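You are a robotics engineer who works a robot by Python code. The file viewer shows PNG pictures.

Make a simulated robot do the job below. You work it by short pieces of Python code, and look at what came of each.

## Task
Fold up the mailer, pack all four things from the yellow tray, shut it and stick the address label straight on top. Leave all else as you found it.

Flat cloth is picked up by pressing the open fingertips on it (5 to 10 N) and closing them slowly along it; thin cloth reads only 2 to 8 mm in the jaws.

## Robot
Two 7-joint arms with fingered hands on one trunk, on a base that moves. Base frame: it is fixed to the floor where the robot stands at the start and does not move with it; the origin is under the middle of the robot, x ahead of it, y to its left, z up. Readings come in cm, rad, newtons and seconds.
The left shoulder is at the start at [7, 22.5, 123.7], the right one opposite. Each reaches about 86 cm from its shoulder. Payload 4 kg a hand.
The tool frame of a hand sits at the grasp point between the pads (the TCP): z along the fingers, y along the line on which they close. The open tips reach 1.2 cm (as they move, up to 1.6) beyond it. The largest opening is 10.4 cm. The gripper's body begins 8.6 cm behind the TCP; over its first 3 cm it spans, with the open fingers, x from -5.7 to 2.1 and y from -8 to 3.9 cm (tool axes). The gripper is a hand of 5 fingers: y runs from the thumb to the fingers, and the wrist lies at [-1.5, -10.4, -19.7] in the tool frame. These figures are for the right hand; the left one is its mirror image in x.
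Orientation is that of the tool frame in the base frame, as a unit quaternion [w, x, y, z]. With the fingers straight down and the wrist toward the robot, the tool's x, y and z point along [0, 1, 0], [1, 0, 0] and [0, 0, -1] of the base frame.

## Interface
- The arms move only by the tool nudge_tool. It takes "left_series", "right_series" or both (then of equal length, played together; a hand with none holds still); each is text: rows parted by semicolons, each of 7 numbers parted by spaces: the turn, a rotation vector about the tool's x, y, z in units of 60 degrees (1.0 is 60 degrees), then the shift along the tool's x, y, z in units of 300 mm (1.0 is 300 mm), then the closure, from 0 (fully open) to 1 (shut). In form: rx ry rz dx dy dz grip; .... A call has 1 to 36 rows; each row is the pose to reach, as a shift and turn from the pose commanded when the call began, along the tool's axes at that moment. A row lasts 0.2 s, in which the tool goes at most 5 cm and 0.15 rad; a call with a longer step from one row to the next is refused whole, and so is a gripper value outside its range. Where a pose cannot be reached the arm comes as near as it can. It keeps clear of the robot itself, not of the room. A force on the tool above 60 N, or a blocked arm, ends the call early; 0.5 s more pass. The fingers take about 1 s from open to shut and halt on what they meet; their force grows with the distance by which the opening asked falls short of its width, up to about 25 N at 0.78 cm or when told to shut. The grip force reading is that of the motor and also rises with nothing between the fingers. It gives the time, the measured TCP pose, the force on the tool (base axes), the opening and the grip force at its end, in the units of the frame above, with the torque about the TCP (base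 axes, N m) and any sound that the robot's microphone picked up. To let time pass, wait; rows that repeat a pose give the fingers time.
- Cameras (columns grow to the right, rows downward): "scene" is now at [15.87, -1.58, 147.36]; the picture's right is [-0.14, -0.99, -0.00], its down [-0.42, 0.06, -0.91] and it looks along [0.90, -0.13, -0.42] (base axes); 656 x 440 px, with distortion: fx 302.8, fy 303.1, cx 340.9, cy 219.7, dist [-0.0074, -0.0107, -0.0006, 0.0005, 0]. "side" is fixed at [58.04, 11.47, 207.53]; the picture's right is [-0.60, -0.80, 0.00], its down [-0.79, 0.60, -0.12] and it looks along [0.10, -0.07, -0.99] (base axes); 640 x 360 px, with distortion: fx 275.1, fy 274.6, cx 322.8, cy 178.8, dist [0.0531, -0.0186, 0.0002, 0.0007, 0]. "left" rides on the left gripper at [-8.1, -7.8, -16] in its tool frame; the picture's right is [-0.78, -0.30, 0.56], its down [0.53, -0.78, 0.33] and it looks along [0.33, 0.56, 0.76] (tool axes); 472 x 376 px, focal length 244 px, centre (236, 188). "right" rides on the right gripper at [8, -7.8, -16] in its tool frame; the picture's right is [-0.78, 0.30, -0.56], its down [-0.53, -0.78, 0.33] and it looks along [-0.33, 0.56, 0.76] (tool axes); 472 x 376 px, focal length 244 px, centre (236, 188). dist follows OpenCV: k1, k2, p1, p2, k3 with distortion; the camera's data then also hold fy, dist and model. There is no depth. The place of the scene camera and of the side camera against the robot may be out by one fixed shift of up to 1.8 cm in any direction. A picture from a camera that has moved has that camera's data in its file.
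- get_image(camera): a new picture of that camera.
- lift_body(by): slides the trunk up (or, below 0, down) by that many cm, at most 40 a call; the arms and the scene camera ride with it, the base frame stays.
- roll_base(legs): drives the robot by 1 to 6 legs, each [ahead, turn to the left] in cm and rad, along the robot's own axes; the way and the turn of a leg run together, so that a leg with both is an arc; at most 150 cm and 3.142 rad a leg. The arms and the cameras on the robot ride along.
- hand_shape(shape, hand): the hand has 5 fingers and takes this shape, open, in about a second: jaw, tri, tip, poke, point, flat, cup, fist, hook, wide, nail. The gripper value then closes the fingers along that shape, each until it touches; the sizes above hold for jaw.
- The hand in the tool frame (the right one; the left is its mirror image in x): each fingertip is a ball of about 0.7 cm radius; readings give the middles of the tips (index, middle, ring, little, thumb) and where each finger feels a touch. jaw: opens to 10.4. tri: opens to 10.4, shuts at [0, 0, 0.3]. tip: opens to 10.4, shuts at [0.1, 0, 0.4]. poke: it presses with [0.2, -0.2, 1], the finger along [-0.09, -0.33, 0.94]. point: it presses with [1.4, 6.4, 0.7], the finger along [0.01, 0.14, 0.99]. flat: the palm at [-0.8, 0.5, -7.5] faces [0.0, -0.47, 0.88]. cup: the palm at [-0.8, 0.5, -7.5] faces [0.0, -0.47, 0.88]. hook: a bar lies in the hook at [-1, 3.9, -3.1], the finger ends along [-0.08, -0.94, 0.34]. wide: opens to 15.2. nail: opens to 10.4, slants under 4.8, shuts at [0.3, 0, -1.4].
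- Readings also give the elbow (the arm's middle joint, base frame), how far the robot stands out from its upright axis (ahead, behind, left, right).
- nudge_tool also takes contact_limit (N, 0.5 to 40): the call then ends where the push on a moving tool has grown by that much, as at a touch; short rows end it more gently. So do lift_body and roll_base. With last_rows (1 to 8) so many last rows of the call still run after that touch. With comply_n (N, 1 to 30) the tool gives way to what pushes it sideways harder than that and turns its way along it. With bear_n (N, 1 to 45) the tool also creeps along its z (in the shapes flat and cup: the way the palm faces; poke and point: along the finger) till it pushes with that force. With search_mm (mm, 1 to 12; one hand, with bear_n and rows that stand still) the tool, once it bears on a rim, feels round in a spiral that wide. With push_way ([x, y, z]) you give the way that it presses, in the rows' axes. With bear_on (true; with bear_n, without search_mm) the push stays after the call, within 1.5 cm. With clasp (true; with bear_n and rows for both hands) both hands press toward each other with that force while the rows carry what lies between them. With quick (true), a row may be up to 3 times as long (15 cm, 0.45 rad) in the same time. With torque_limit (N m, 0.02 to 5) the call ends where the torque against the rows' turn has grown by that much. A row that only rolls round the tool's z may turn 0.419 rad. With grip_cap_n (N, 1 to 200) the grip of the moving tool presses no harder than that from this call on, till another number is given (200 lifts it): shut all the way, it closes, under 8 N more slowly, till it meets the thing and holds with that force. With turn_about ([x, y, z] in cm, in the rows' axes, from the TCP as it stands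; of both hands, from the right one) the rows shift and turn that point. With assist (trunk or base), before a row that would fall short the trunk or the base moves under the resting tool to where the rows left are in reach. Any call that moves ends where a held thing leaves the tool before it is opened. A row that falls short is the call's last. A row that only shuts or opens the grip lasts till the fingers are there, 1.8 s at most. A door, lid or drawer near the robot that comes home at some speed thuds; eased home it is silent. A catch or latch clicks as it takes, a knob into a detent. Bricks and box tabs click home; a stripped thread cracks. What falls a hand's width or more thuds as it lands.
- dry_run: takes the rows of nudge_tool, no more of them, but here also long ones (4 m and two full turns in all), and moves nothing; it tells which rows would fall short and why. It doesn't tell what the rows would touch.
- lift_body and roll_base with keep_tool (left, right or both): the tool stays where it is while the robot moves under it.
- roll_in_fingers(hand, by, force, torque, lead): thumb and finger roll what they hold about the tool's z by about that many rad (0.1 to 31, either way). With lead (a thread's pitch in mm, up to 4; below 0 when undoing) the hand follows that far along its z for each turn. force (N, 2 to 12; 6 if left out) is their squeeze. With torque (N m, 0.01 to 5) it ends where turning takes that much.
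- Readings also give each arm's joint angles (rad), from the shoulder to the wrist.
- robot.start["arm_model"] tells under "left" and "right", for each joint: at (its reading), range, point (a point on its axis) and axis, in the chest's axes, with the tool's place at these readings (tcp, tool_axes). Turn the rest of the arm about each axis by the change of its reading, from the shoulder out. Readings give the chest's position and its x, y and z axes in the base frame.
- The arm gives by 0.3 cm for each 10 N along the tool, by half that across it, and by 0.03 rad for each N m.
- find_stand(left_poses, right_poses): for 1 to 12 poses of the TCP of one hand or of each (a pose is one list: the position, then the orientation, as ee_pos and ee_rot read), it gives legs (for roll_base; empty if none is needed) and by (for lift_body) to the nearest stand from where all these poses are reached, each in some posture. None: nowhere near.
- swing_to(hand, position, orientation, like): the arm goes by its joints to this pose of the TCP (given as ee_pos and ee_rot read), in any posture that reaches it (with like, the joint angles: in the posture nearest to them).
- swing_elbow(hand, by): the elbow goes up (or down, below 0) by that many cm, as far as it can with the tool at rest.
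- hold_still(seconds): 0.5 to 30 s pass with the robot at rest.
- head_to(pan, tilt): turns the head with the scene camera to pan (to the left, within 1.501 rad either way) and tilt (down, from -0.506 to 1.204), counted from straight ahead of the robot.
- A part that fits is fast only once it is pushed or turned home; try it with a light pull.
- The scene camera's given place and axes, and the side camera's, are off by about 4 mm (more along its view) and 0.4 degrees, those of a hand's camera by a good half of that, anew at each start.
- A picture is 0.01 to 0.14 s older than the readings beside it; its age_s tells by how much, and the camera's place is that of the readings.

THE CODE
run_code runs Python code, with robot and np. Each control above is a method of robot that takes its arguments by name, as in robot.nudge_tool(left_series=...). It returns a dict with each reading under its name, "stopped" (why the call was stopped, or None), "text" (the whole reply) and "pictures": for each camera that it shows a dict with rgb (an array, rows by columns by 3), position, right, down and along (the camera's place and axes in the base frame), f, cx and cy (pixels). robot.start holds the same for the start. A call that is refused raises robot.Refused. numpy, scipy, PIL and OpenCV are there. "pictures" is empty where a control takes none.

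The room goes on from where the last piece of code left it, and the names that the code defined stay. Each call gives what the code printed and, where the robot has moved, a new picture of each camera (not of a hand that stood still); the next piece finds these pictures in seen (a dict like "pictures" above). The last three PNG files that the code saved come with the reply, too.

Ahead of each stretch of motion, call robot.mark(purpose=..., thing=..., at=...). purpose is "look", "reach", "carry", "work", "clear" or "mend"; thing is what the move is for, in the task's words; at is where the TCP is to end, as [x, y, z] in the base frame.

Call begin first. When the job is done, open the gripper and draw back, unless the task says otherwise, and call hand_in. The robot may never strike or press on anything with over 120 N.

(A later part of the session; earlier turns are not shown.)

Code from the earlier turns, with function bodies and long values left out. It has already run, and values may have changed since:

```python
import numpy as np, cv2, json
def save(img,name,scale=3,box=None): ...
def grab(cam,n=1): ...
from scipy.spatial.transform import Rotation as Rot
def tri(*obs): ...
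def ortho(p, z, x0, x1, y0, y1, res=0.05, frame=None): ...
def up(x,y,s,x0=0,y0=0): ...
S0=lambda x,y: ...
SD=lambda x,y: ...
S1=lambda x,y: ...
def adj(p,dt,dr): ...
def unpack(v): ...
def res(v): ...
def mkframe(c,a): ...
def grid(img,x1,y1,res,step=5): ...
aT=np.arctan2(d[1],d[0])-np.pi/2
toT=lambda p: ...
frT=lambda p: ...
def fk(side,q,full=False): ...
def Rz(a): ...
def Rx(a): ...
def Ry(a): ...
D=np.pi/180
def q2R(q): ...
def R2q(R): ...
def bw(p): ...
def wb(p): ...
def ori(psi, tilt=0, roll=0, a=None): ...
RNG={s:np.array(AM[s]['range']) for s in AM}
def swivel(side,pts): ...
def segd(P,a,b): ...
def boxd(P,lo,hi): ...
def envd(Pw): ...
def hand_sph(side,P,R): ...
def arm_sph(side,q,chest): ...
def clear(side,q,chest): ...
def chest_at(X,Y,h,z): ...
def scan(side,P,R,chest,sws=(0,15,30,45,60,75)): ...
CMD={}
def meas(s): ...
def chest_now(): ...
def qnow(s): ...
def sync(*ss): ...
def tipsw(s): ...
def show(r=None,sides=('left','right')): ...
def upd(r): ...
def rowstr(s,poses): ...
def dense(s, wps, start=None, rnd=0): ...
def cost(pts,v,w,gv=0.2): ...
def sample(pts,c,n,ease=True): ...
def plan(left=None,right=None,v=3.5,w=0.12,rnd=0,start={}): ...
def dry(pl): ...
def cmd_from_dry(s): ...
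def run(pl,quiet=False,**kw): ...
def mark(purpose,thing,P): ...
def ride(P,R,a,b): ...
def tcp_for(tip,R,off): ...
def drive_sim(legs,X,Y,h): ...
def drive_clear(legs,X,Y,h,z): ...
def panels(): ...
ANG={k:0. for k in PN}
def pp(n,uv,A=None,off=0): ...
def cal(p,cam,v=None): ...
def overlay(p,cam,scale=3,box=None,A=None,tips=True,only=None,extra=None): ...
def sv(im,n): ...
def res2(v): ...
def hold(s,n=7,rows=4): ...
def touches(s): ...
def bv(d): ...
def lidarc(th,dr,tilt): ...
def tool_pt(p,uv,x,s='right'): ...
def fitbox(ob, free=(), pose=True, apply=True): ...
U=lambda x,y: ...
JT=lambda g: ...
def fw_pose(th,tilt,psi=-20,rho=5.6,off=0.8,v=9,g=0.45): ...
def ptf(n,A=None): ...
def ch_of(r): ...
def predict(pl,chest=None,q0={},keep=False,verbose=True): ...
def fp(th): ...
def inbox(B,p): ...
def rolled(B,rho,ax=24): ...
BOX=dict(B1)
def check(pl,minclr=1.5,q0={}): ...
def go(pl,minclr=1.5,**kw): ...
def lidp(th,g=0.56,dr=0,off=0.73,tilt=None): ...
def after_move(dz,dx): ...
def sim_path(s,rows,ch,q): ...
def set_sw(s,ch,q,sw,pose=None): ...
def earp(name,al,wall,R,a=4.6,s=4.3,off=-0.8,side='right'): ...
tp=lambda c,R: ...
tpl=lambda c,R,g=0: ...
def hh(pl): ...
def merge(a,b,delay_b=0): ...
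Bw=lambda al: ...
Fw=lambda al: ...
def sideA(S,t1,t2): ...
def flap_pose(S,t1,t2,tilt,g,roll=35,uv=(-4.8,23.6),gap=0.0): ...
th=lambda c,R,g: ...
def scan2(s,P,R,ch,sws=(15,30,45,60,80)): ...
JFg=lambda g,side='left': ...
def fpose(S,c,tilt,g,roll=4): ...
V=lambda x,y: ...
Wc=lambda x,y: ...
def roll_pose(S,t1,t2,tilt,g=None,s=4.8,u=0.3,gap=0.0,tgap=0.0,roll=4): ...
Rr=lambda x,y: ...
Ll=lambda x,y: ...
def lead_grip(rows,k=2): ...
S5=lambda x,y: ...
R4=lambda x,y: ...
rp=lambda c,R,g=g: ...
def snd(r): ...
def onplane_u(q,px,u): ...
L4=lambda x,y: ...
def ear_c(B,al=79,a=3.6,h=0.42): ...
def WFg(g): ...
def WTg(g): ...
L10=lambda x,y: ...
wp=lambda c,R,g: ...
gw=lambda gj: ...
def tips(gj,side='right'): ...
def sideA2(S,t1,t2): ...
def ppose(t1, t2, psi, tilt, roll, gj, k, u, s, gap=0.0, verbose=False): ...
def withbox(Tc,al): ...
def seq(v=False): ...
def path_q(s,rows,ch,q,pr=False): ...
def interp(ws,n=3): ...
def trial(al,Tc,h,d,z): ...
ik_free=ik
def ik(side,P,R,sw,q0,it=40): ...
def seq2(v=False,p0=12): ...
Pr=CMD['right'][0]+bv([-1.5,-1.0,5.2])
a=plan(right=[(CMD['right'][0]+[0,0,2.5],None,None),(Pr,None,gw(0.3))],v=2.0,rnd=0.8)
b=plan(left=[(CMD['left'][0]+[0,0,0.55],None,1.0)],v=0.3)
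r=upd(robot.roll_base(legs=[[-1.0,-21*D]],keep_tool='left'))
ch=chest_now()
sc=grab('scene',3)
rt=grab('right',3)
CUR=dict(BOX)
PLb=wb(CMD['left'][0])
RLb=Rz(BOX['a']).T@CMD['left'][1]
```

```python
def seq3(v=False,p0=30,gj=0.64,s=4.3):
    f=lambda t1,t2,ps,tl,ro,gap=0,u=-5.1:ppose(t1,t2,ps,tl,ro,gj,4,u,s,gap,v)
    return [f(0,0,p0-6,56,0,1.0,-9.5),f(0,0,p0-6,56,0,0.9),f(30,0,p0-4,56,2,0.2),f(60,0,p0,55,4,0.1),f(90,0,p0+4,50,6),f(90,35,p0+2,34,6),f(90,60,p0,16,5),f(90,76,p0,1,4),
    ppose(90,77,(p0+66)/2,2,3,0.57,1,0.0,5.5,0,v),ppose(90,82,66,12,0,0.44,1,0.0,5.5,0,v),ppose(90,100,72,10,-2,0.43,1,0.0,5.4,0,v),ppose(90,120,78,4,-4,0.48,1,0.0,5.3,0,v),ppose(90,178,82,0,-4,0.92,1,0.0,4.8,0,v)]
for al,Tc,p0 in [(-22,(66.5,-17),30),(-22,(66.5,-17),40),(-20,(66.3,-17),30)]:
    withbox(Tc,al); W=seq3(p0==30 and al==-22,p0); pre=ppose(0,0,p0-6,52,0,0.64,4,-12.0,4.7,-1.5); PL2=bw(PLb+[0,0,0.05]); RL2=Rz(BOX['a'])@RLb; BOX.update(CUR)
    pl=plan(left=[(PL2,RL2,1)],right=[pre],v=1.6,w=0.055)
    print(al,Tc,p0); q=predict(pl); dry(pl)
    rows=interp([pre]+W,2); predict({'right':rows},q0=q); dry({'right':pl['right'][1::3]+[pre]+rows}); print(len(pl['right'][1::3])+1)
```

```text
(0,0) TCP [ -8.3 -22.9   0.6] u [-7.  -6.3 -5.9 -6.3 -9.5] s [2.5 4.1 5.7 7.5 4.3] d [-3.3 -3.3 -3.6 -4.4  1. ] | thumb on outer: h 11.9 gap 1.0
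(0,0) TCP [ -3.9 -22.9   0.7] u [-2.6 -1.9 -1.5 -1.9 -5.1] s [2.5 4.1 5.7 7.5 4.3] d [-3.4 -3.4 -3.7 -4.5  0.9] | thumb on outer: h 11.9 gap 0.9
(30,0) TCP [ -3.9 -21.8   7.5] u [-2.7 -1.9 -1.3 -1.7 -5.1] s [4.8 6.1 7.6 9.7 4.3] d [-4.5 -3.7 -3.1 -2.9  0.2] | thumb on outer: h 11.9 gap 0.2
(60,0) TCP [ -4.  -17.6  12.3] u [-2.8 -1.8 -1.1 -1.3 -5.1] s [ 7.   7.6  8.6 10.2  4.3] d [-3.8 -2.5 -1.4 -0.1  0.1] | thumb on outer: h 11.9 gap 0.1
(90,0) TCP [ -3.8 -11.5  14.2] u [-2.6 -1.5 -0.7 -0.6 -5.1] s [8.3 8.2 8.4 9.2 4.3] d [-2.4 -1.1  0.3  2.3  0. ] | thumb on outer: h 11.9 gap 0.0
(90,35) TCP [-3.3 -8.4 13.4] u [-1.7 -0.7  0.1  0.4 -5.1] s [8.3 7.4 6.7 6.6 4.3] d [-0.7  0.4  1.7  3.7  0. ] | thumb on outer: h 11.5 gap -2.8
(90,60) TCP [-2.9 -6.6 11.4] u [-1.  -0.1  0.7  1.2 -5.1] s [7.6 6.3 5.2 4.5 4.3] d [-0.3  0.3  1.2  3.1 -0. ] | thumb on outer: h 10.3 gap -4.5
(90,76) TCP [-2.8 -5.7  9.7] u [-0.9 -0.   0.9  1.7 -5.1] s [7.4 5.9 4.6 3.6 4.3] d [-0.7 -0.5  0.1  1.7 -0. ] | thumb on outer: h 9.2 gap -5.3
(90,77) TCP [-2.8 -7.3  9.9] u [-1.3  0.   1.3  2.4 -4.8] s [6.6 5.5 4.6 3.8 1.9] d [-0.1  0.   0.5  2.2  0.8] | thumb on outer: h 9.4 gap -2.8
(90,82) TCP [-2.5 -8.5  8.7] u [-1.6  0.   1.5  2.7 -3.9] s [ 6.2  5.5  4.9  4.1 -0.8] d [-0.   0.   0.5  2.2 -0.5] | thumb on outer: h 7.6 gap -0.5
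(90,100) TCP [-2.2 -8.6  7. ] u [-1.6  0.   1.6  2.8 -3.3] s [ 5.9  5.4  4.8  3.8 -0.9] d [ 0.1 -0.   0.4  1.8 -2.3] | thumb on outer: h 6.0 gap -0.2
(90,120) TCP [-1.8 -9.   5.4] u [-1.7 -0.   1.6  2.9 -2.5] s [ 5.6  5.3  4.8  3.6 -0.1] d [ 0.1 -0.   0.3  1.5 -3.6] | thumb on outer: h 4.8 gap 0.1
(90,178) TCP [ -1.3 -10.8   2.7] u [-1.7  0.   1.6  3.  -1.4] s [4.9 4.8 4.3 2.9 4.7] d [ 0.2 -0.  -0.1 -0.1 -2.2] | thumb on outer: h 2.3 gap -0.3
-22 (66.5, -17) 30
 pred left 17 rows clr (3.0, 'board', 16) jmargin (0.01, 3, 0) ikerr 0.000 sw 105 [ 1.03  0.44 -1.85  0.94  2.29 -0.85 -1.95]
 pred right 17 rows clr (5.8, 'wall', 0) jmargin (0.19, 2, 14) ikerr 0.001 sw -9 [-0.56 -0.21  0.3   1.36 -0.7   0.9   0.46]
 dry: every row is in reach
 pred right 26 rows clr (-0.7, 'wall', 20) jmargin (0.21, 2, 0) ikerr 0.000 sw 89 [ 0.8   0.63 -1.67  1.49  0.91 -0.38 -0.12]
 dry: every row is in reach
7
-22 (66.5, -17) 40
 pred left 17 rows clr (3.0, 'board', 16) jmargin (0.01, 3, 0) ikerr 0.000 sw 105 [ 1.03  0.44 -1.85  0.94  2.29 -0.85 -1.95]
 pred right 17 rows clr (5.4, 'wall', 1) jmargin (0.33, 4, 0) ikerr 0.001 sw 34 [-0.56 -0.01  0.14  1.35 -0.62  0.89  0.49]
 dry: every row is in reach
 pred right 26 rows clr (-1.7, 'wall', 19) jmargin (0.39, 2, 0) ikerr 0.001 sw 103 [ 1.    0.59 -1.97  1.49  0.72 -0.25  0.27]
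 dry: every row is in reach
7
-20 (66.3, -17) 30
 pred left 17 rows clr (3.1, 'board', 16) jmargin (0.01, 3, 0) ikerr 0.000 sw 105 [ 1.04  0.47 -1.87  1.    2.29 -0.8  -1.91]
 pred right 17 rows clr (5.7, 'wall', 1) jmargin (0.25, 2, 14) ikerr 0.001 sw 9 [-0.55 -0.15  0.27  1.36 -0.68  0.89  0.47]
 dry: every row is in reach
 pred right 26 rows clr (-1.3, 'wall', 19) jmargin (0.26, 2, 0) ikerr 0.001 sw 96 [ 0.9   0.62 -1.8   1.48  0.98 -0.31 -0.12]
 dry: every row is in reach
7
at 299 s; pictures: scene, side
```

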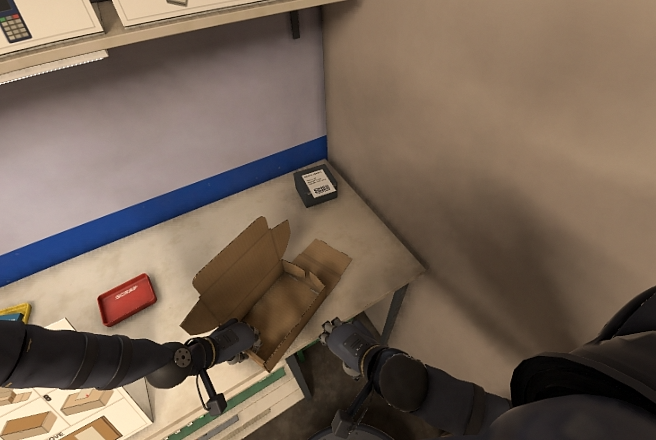

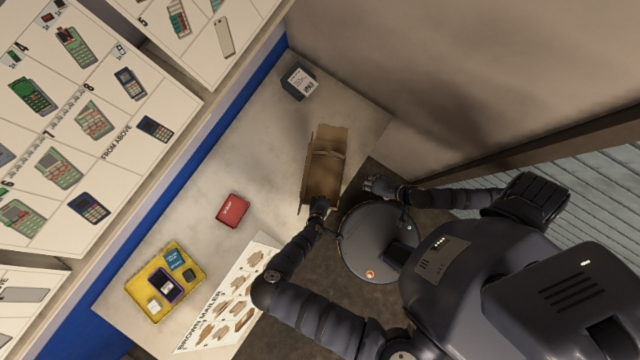

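```python
withbox((66.5,-17),-22); pre=ppose(0,0,24,52,0,0.64,4,-12.5,5.5,-1.8); PL2=bw(PLb+[0,0,0.05]); RL2=Rz(BOX['a'])@RLb; NEW=dict(BOX); BOX.update(CUR)
pl=plan(left=[(PL2,RL2,1)],right=[pre],v=1.6,w=0.055)
hh(pl)
mark('carry','mailer (right flap over the table edge)',PL2)
r=go(pl,grip_cap_n=22); BOX.update(NEW); snd(r); show(); print(touches('left'))
sc=grab('scene',4); lf=grab('left',3); rt=grab('right',4); sv(overlay(sc,'scene',5,(190,230,410,420)),'a.png'); sv(overlay(rt,'right',2.5),'b.png'); sv(overlay(lf,'left',2.5),'c.png')
```

```text
hand-hand (17.6, 0, (np.int64(9), np.int64(12)))
 pred left 17 rows clr (3.0, 'board', 16) jm (0.01, 3, 0) ikerr 0.000 sw 105
 pred right 17 rows clr (5.8, 'wall', 0) jm (0.21, 2, 16) ikerr 0.001 sw 6
 dry: every row is in reach
t 303.2 stopped: None chest z 144.05
   left_touch : [[-0.65, 0.84, 0.36], [0.91, 0.43, 0.27], [2.52, 0.06, 0.01], None, [-0.01, -0.26, 0.17]]
   left joints allow a turn about the tool's z of : [1.571, -1.396]
   right joints allow a turn about the tool's z of : [0.0, -2.793]
  left box [ 7.86 10.77  3.  ] err [ 0.02  0.07 -0.13] rot 0.003 F [-0.17 -0.79  0.6 ] w 0.61 gf 22.3 sw 104 clr 2.9 board q [ 1.03  0.45 -1.83  0.95  2.27 -0.86 -1.94]
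  right box [-24.05  -7.64   3.33] err [ 0.01 -0.16 -0.02] rot 0.007 F [0.12 0.43 0.6 ] w 3.88 gf 0.0 sw 14 clr 15.3 wall q [-0.6  -0.11  0.18  1.39 -0.52  0.85  0.37]
   sound: []
t 303.2 stopped: None chest z 144.05
   left_touch : [[-0.65, 0.84, 0.36], [0.91, 0.43, 0.27], [2.52, 0.06, 0.01], None, [-0.01, -0.26, 0.17]]
   left joints allow a turn about the tool's z of : [1.571, -1.396]
   right joints allow a turn about the tool's z of : [0.0, -2.793]
  left box [-1.4  11.43  3.  ] err [-0.03  0.06 -0.13] rot 0.003 F [ 0.44 -0.68  0.6 ] w 0.61 gf 22.3 sw 104 clr 2.9 board q [ 1.03  0.45 -1.83  0.95  2.27 -0.86 -1.94]
  right box [-11.07 -24.12   3.33] err [ 0.12 -0.1  -0.02] rot 0.007 F [-0.22  0.39  0.6 ] w 3.88 gf 0.0 sw 14 clr 15.3 wall q [-0.6  -0.11  0.18  1.39 -0.52  0.85  0.37]
[([-0.65, 0.84, 0.36], [-2.13, 10.69, 2.59]), ([0.91, 0.43, 0.27], [-0.54, 10.87, 2.8]), ([2.52, 0.06, 0.01], [1.08, 11.01, 3.18]), None, ([-0.01, -0.26, 0.17], [-1.36, 11.69, 2.83])]
at 303 s; pictures: scene, right, left, side, a.png, b.png, c.png
```

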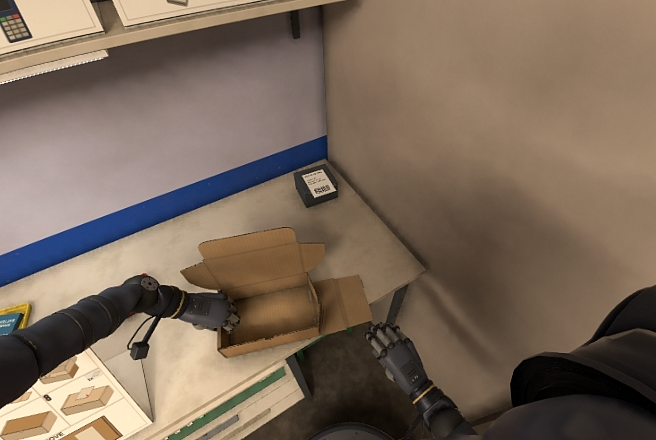

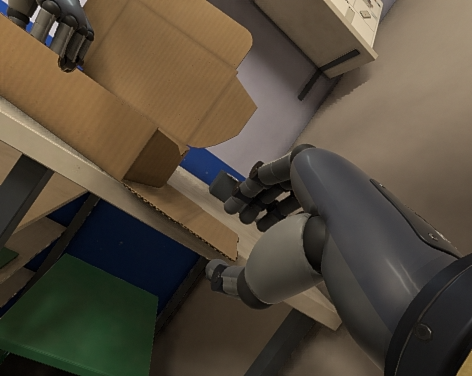

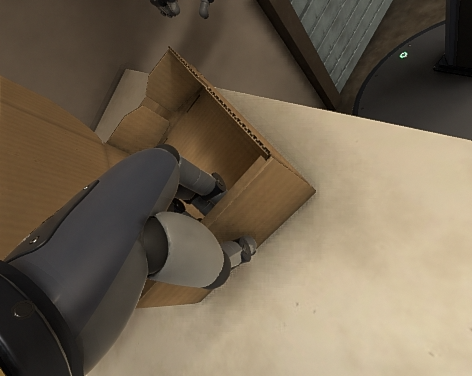

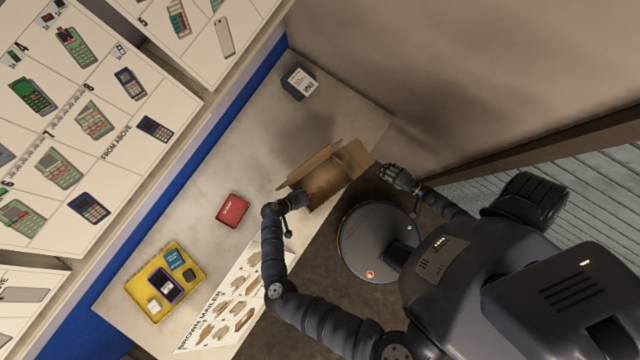

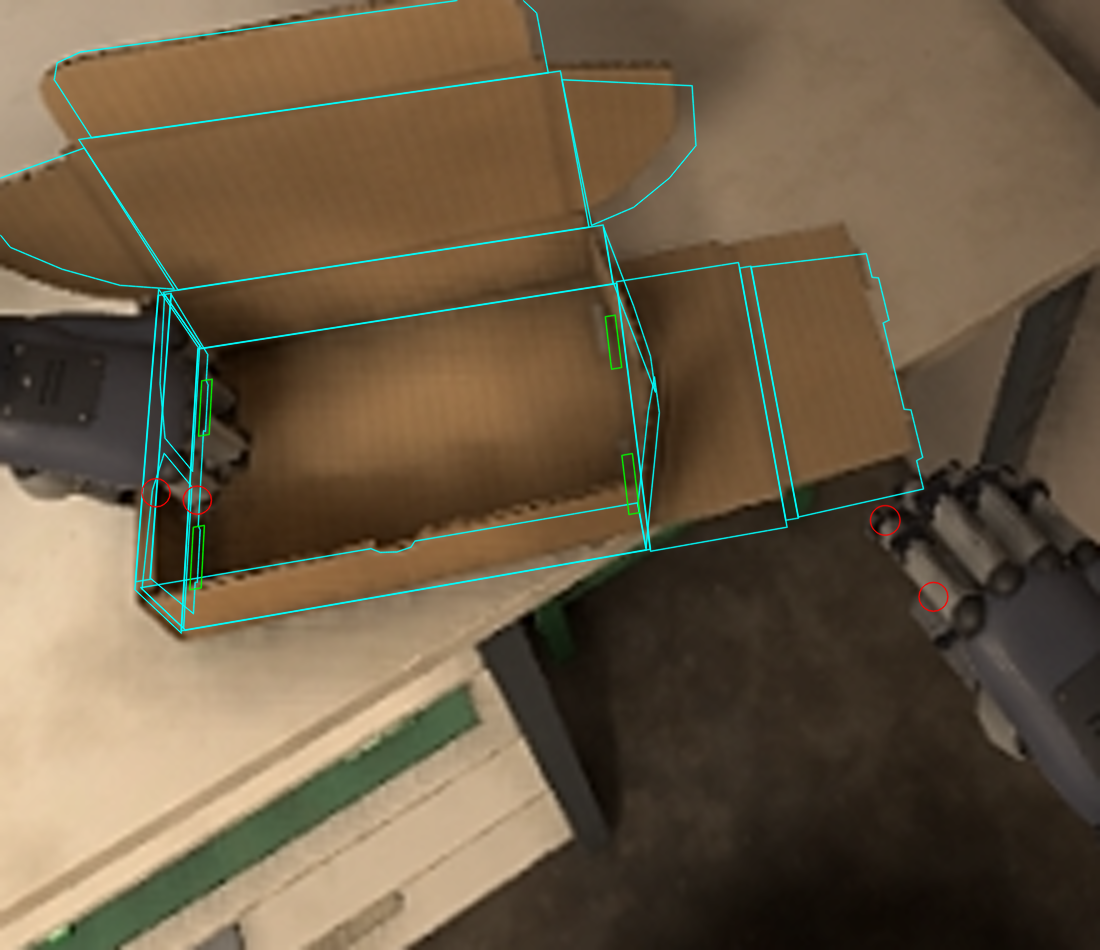

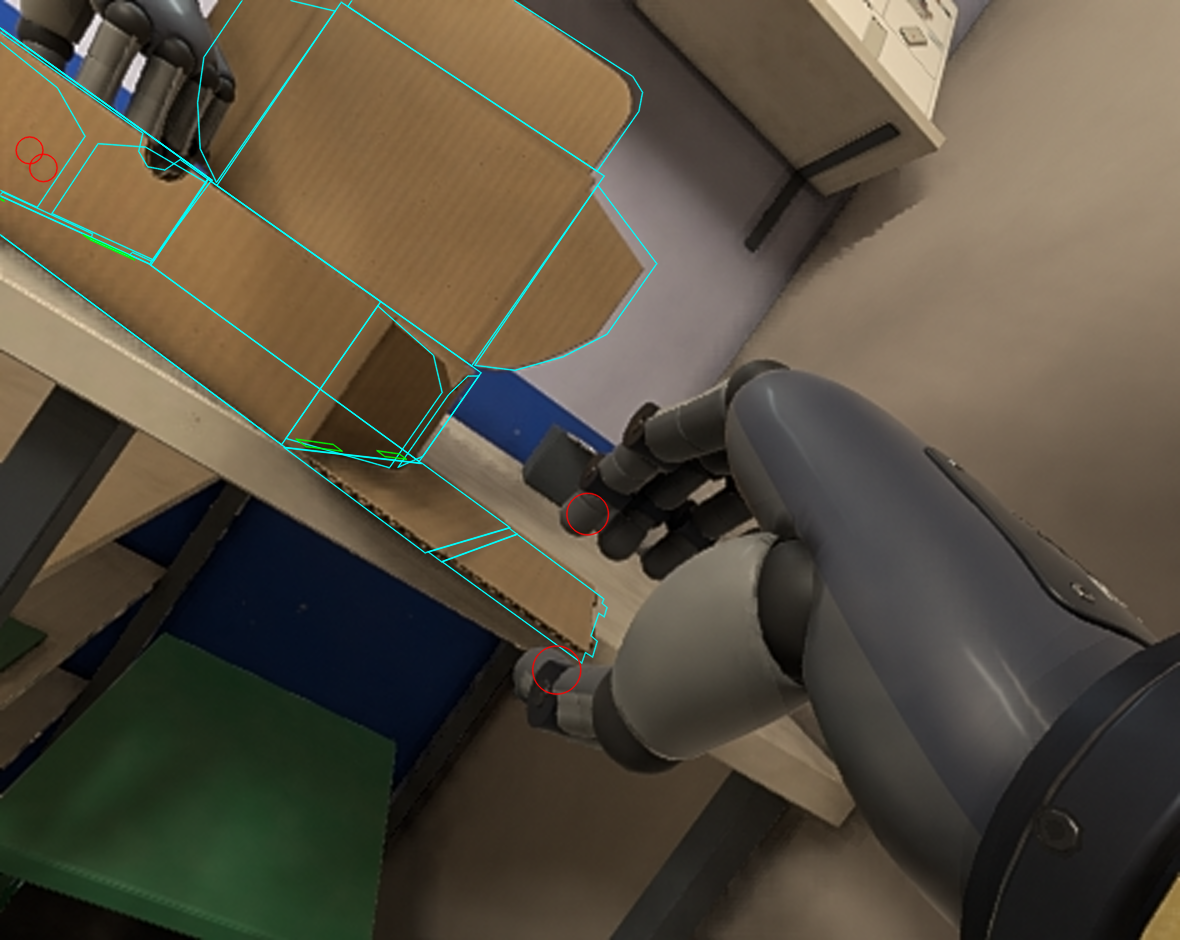

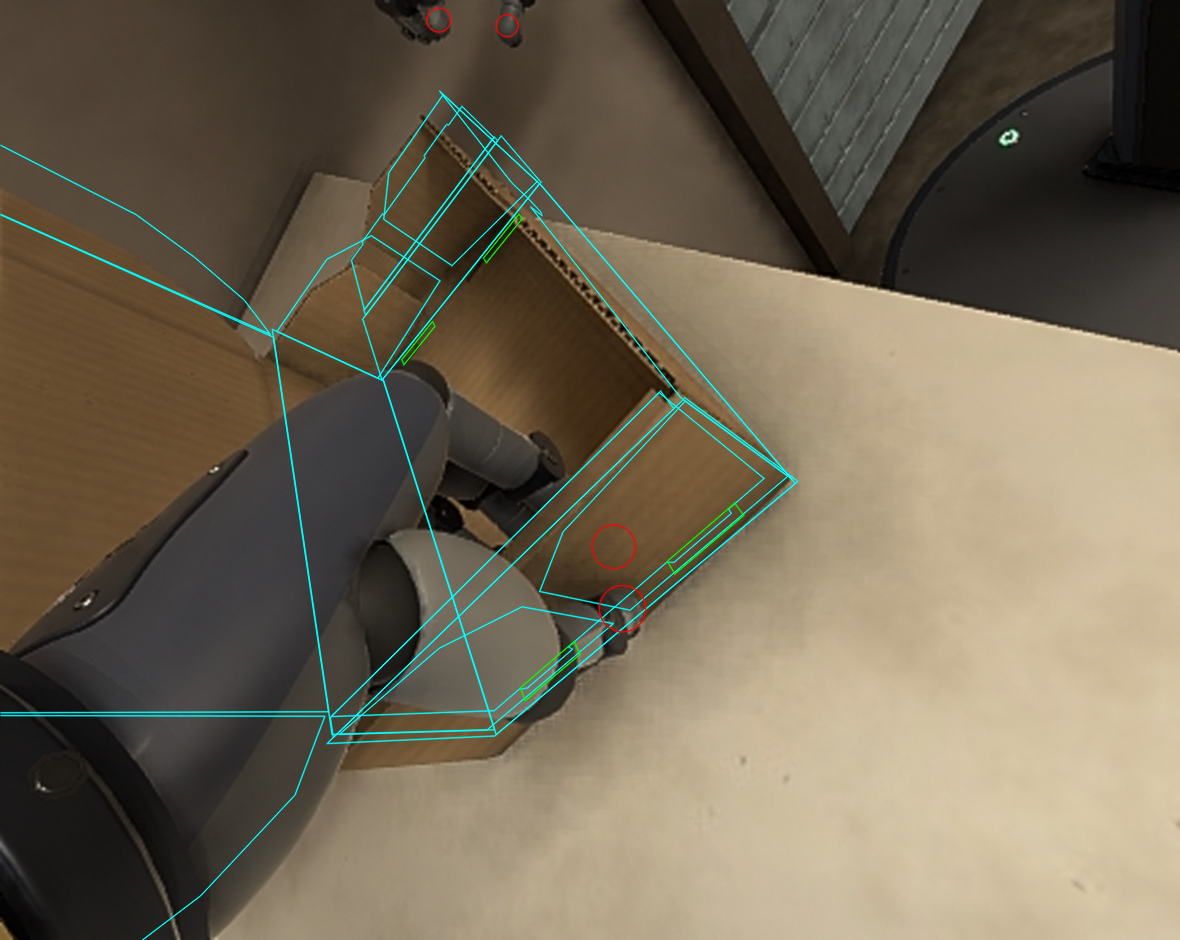

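```python
S6=lambda x,y:up(x,y,5,190,230); H=lambda x,y:up(x,y,2.5)
ob=[(sc,'scene','base',(-7.5,11.6),S6(181,637)),(sc,'scene','iR',(6.8,-25.7),S6(843,224)),(sc,'scene','iR',(-6.8,-25.7),S6(908,455)),(sc,'scene','dR',(26,-16.45),S6(672,64)),(sc,'scene','oR',(7.5,-18.45),S6(717,242)),(sc,'scene','oL',(-7.5,18.45),S6(136,597)),
(rt,'right','iR',(-6.8,-25.7),H(590,657)),(rt,'right','dR',(26,-16.45),H(643,268)),(rt,'right','F',(-13.2,0),H(168,180)),(rt,'right','F',(-14.2,-11.3),H(392,322)),(rt,'right','base',(-7.5,-11.5),H(303,456)),(lf,'left','F',(-14.2,-11.3),H(422,117))]
fitbox(ob,free=('B','F','oR'))
sv(overlay(sc,'scene',5,(190,230,410,420)),'a.png'); sv(overlay(rt,'right',4,(0,0,300,290)),'b.png'); save(lf['rgb'],'c.png',8,(220,110,360,240)); show()
```

```text
centre [68.75  5.55] T [ 66.85 -16.95] ang T -18.42 shift [0.31 0.17] {'B': np.float64(89.6), 'F': np.float64(93.2), 'oR': np.float64(-1.1)} res [[0.8, 0.4], [0.7, 0.8], [1.6, -0.4], [-0.0, -0.4], [0.9, 0.1], [1.4, -0.1], [-1.8, -0.9], [1.1, -0.5], [-1.2, -0.1], [2.6, -2.4], [0.5, -2.1], [-0.8, 0.2]]
t 303.2 stopped: None chest z 144.05
   left_touch : [[-0.65, 0.84, 0.36], [0.91, 0.43, 0.27], [2.52, 0.06, 0.01], None, [-0.01, -0.26, 0.17]]
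   left joints allow a turn about the tool's z of : [1.571, -1.396]
   right joints allow a turn about the tool's z of : [0.0, -2.793]
  left box [-1.   11.34  3.  ] err [-0.03  0.06 -0.13] rot 0.003 F [ 0.39 -0.7   0.6 ] w 0.61 gf 22.3 sw 104 clr 2.9 board q [ 1.03  0.45 -1.83  0.95  2.27 -0.86 -1.94]
  right box [-12.87 -23.53   3.33] err [ 0.11 -0.11 -0.02] rot 0.007 F [-0.2  0.4  0.6] w 3.88 gf 0.0 sw 14 clr 15.3 wall q [-0.6  -0.11  0.18  1.39 -0.52  0.85  0.37]
at 303 s; pictures: a.png, b.png, c.png
```

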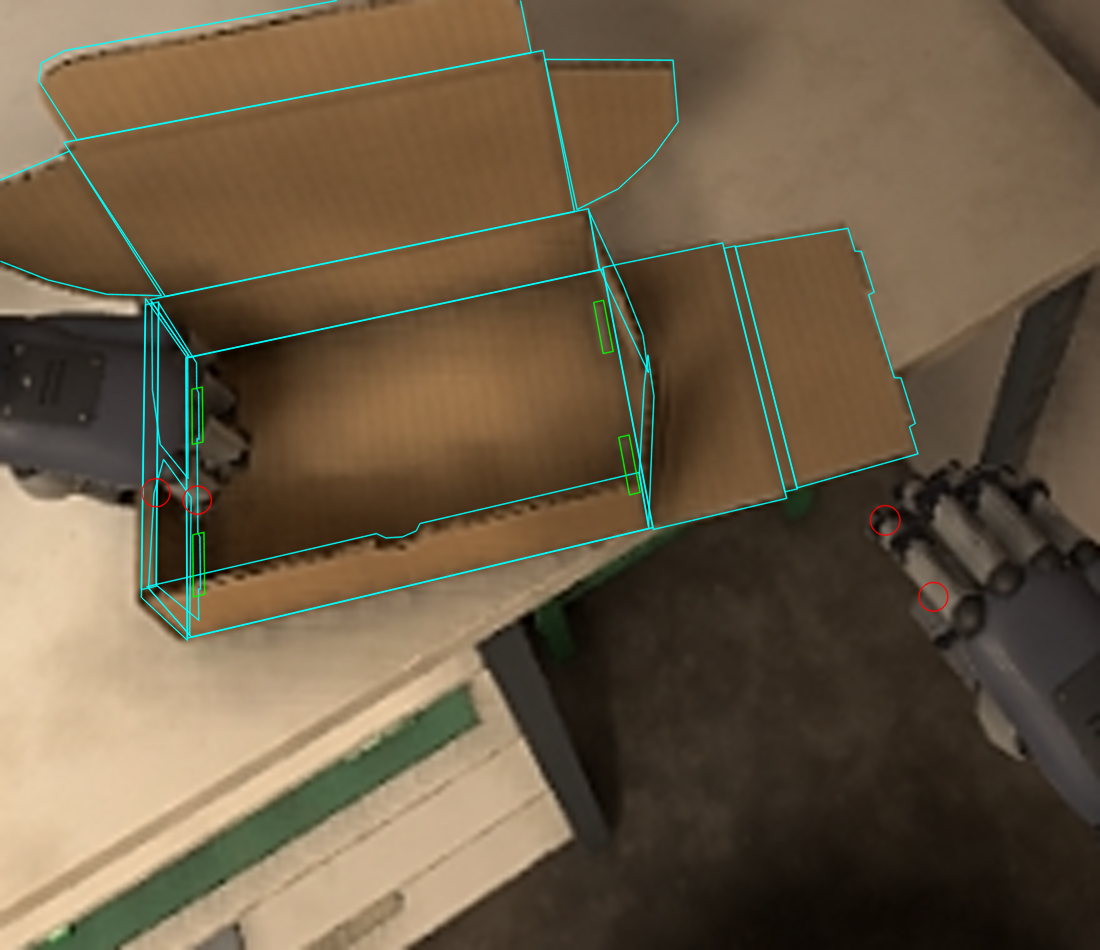

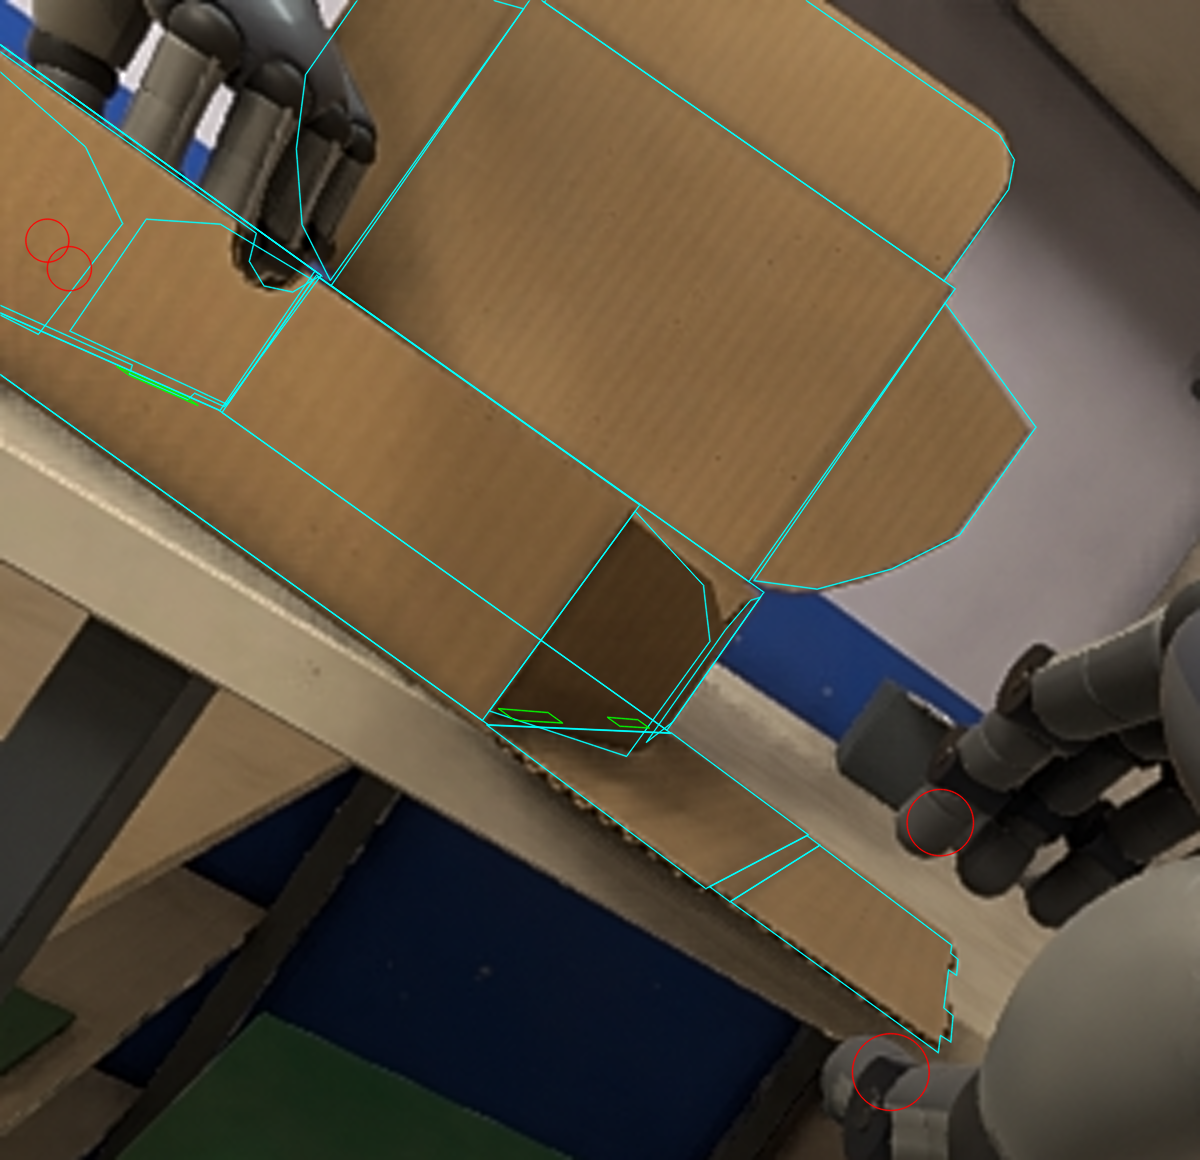

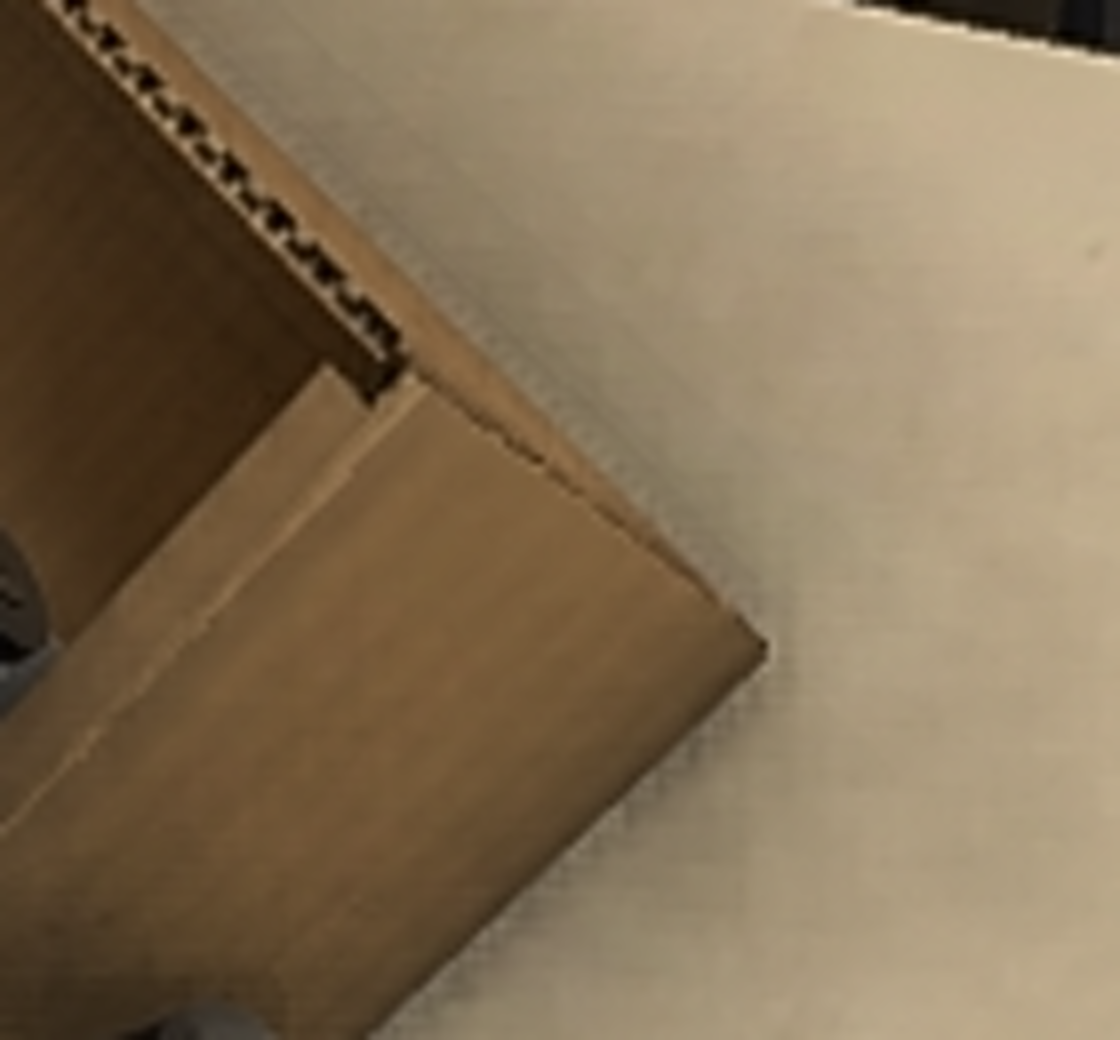

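```python
ANG.update(oR=0,F=91,B=90)
P0,R0=CMD['left']; Rb=Rz(BOX['a']).T@R0; print('psi',np.arctan2(Rb[1,1],Rb[0,1])/D)
RL=ori(-95,-9,4); PL=P0+[0,0,-0.9]+bv([0,-0.1,0])
pl=plan(left=[(PL,RL,1.0)],v=0.4,w=0.035); pl['left']+=[pl['left'][-1]]*5
predict({'left':[(PL+[0,0,-2],RL,1)]})
mark('work','mailer (hold it down)',PL+[0,0,-1])
r=go(pl,bear_n=30,bear_on=True,grip_cap_n=15,push_way=(R0.T@np.array([0,0,-1.])).tolist()); snd(r); print(touches('left'),np.round(wb(tipsw('left')),2), np.array(r['left_wrist_torque'])@Rz(BOX['a']))
sc=grab('scene',3); lf=grab('left',3); rt=grab('right',3); sv(overlay(sc,'scene',5,(190,230,410,420)),'a.png'); sv(overlay(rt,'right',4,(0,0,300,290)),'b.png')
```

```text
psi -101.82330482304823
 pred left 1 rows clr (5.3, 'board', 0) jmargin (0.59, 3, 0) ikerr 0.000 sw 109 [ 1.05  0.39 -1.97  0.98  2.15 -0.66 -1.67]
 pred left 12 rows clr (3.2, 'board', 0) jm (0.57, 3, 11) ikerr 0.001 sw 110
 dry: every row is in reach
t 305.9 stopped: None chest z 143.86
   left_mean force : [-2.62, -0.14, 28.32]
   left_still pressing with : 30
   left_touch : [[-0.68, 0.55, 0.71], [0.96, 0.19, 0.16], [2.66, 0.12, 0.14], None, [-0.03, -0.56, 0.12]]
   right_mean force : [-0.15, -0.16, 0.17]
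   left joints allow a turn about the tool's z of : [0.873, -0.698]
  left box [-0.84 10.94  1.51] err [ 0.19 -0.35  1.5 ] rot 0.000 F [-3.71 -1.47 31.4 ] w 0.98 gf 14.9 sw 108 clr 5.7 board q [ 1.06  0.41 -1.95  1.    2.13 -0.67 -1.65]
  right box [-13.16 -23.56   3.47] err [-0.18 -0.14  0.12] rot 0.006 F [ 0.9  -0.41  0.3 ] w 3.88 gf 0.0 sw 14 clr 15.0 wall q [-0.6  -0.11  0.18  1.39 -0.52  0.85  0.37]
   sound: []
[([-0.68, 0.55, 0.71], [-1.5, 10.56, 0.68]), ([0.96, 0.19, 0.16], [0.12, 10.68, 1.39]), ([2.66, 0.12, 0.14], [1.81, 10.59, 1.55]), None, ([-0.03, -0.56, 0.12], [-0.81, 11.51, 1.47])] [[-1.39 10.2   1.15]
 [ 0.17 10.14  1.26]
 [ 1.84 10.07  1.61]
 [ 3.15  9.5   2.85]
 [-0.85 12.09  1.51]] [-0.12  0.14  0.01]
at 306 s; pictures: scene, left, side, a.png, b.png
```

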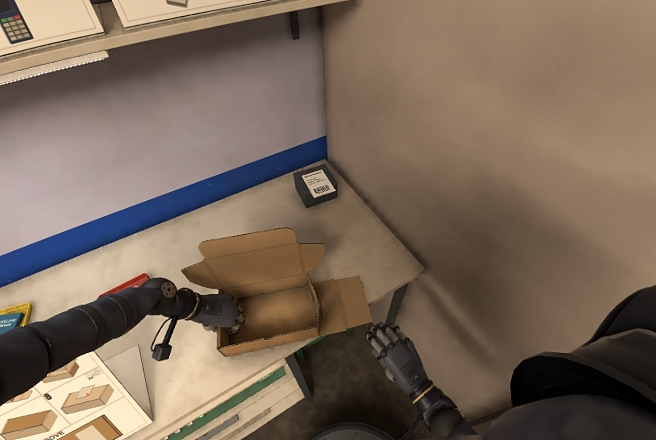

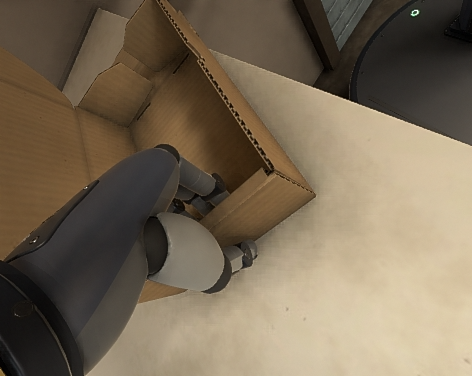

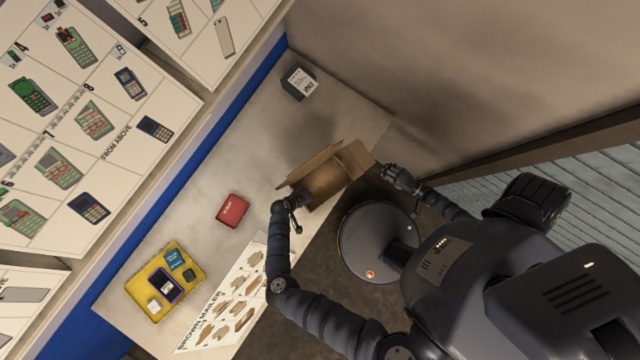

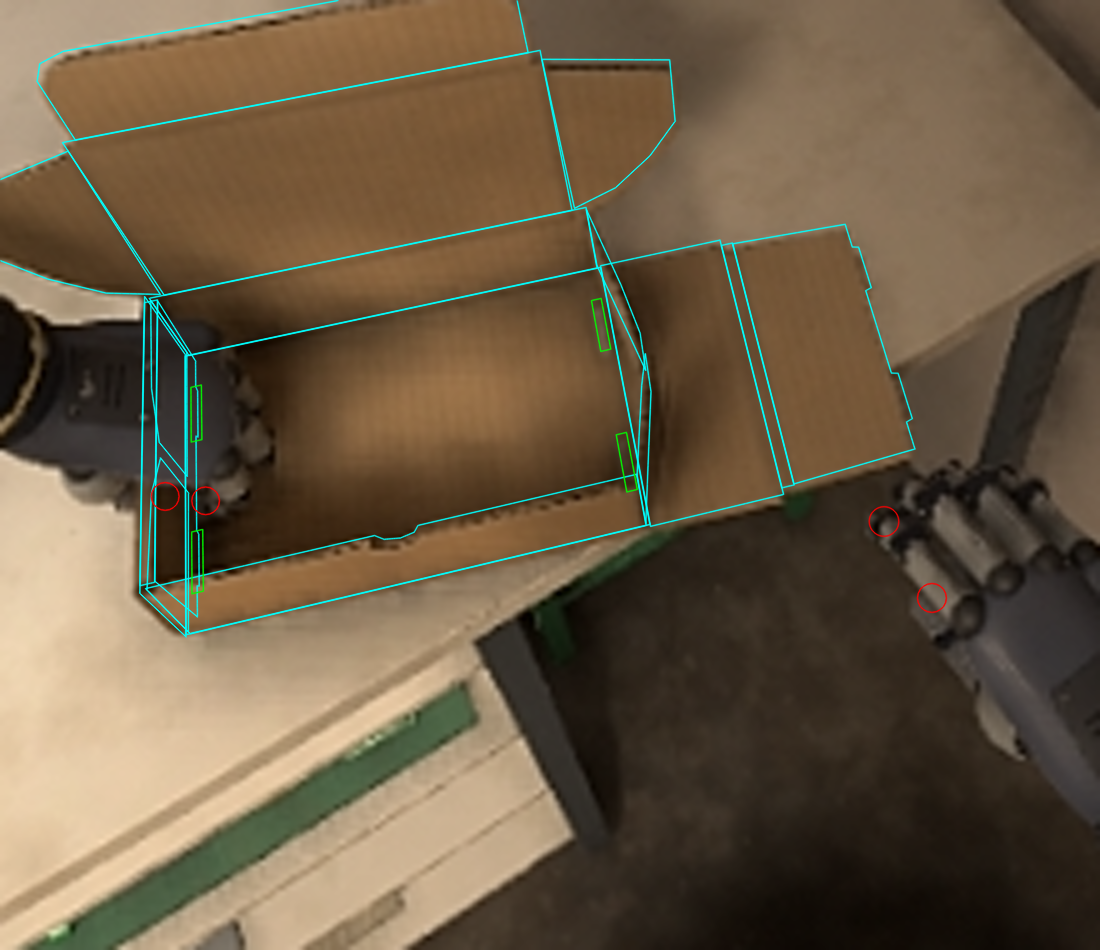

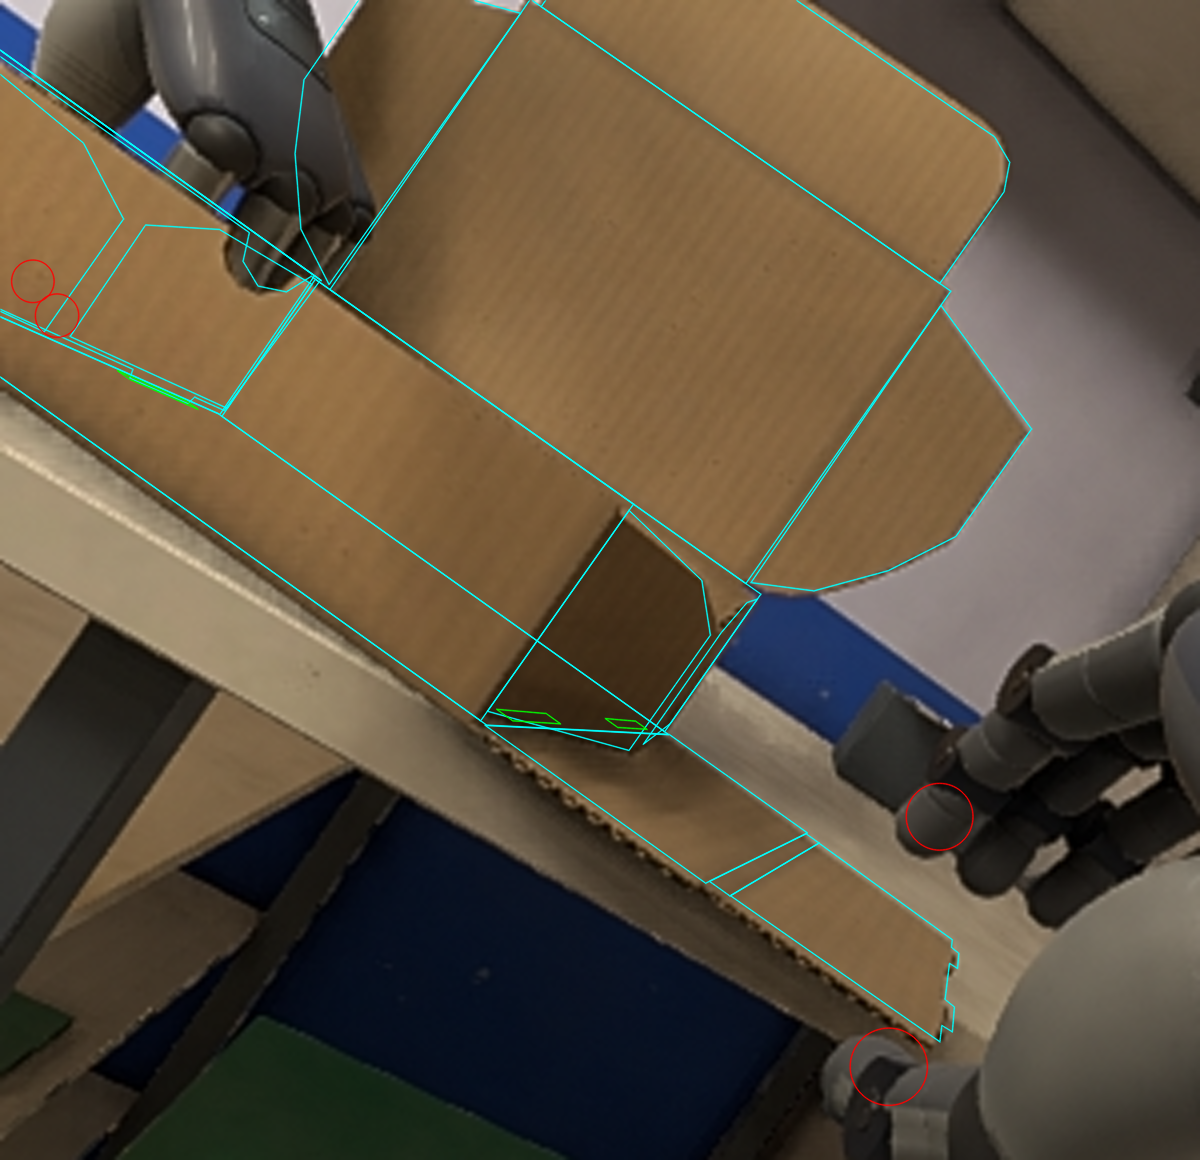

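```python
BOX['a']-=0.6*D; BOX['c']=BOX['c']+bv([-0.15,0,0])
gj=0.64
f=lambda t1,t2,ps,tl,ro,gap=0,u=-5.0,s=4.3:ppose(t1,t2,ps,tl,ro,gj,4,u,s,gap)
wps=[f(0,0,24,56,0,1.0,-9.3),f(0,0,24,56,0,0.9),f(10,0,24.5,56,0.5,0.3),f(20,0,25,56,1,0.2),f(30,0,26,56,2,0.2),f(40,0,27,56,3,0.2),f(50,0,28.5,55.5,3.5,0.15)]
pl=plan(right=wps,v=1.5,w=0.08,rnd=0.5)
mark('work','right side wall of the mailer',pl['right'][-1][0])
r=go(pl); snd(r); print(touches('right'),touches('left'))
ANG['oR']=50
sc=grab('scene',3); lf=grab('left',3); rt=grab('right',3); sv(overlay(sc,'scene',5,(190,230,410,420)),'a.png'); sv(overlay(rt,'right',2.5),'b.png')
```

```text
pred right 16 rows clr (12.8, 'table', 7) jm (0.3, 2, 0) ikerr 0.001 sw 13
 dry: every row is in reach
t 309.6 stopped: None chest z 143.87
   left_still pressing with : 30
   left_touch : [[-0.62, 0.51, 0.63], [0.99, 0.09, 0.32], None, None, [0.1, -0.74, 0.2]]
   right_touch : [None, None, None, None, [0.27, -2.11, 0.28]]
   right joints allow a turn about the tool's z of : [0.524, -3.316]
  left box [-0.74 10.95  1.38] err [ 0.26 -0.33  1.37] rot 0.005 F [-2.31  2.09 27.9 ] w 0.92 gf 15.2 sw 108 clr 5.5 board q [ 1.06  0.41 -1.95  1.    2.13 -0.68 -1.66]
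  right box [ -4.18 -19.49  10.85] err [-0.32 -0.2  -0.09] rot 0.005 F [ 0.91 -3.1  -1.3 ] w 3.61 gf 0.1 sw 21 clr 13.5 wall q [-0.48  0.15 -0.07  1.6  -0.4   0.56  0.49]
   sound: []
[None, None, None, None, ([0.27, -2.11, 0.28], [-5.17, -19.72, 8.96])] [([-0.62, 0.51, 0.63], [-1.34, 10.58, 0.64]), ([0.99, 0.09, 0.32], [0.26, 10.82, 1.12]), None, None, ([0.1, -0.74, 0.2], [-0.57, 11.7, 1.3])]
at 310 s; pictures: scene, right, side, a.png, b.png
```

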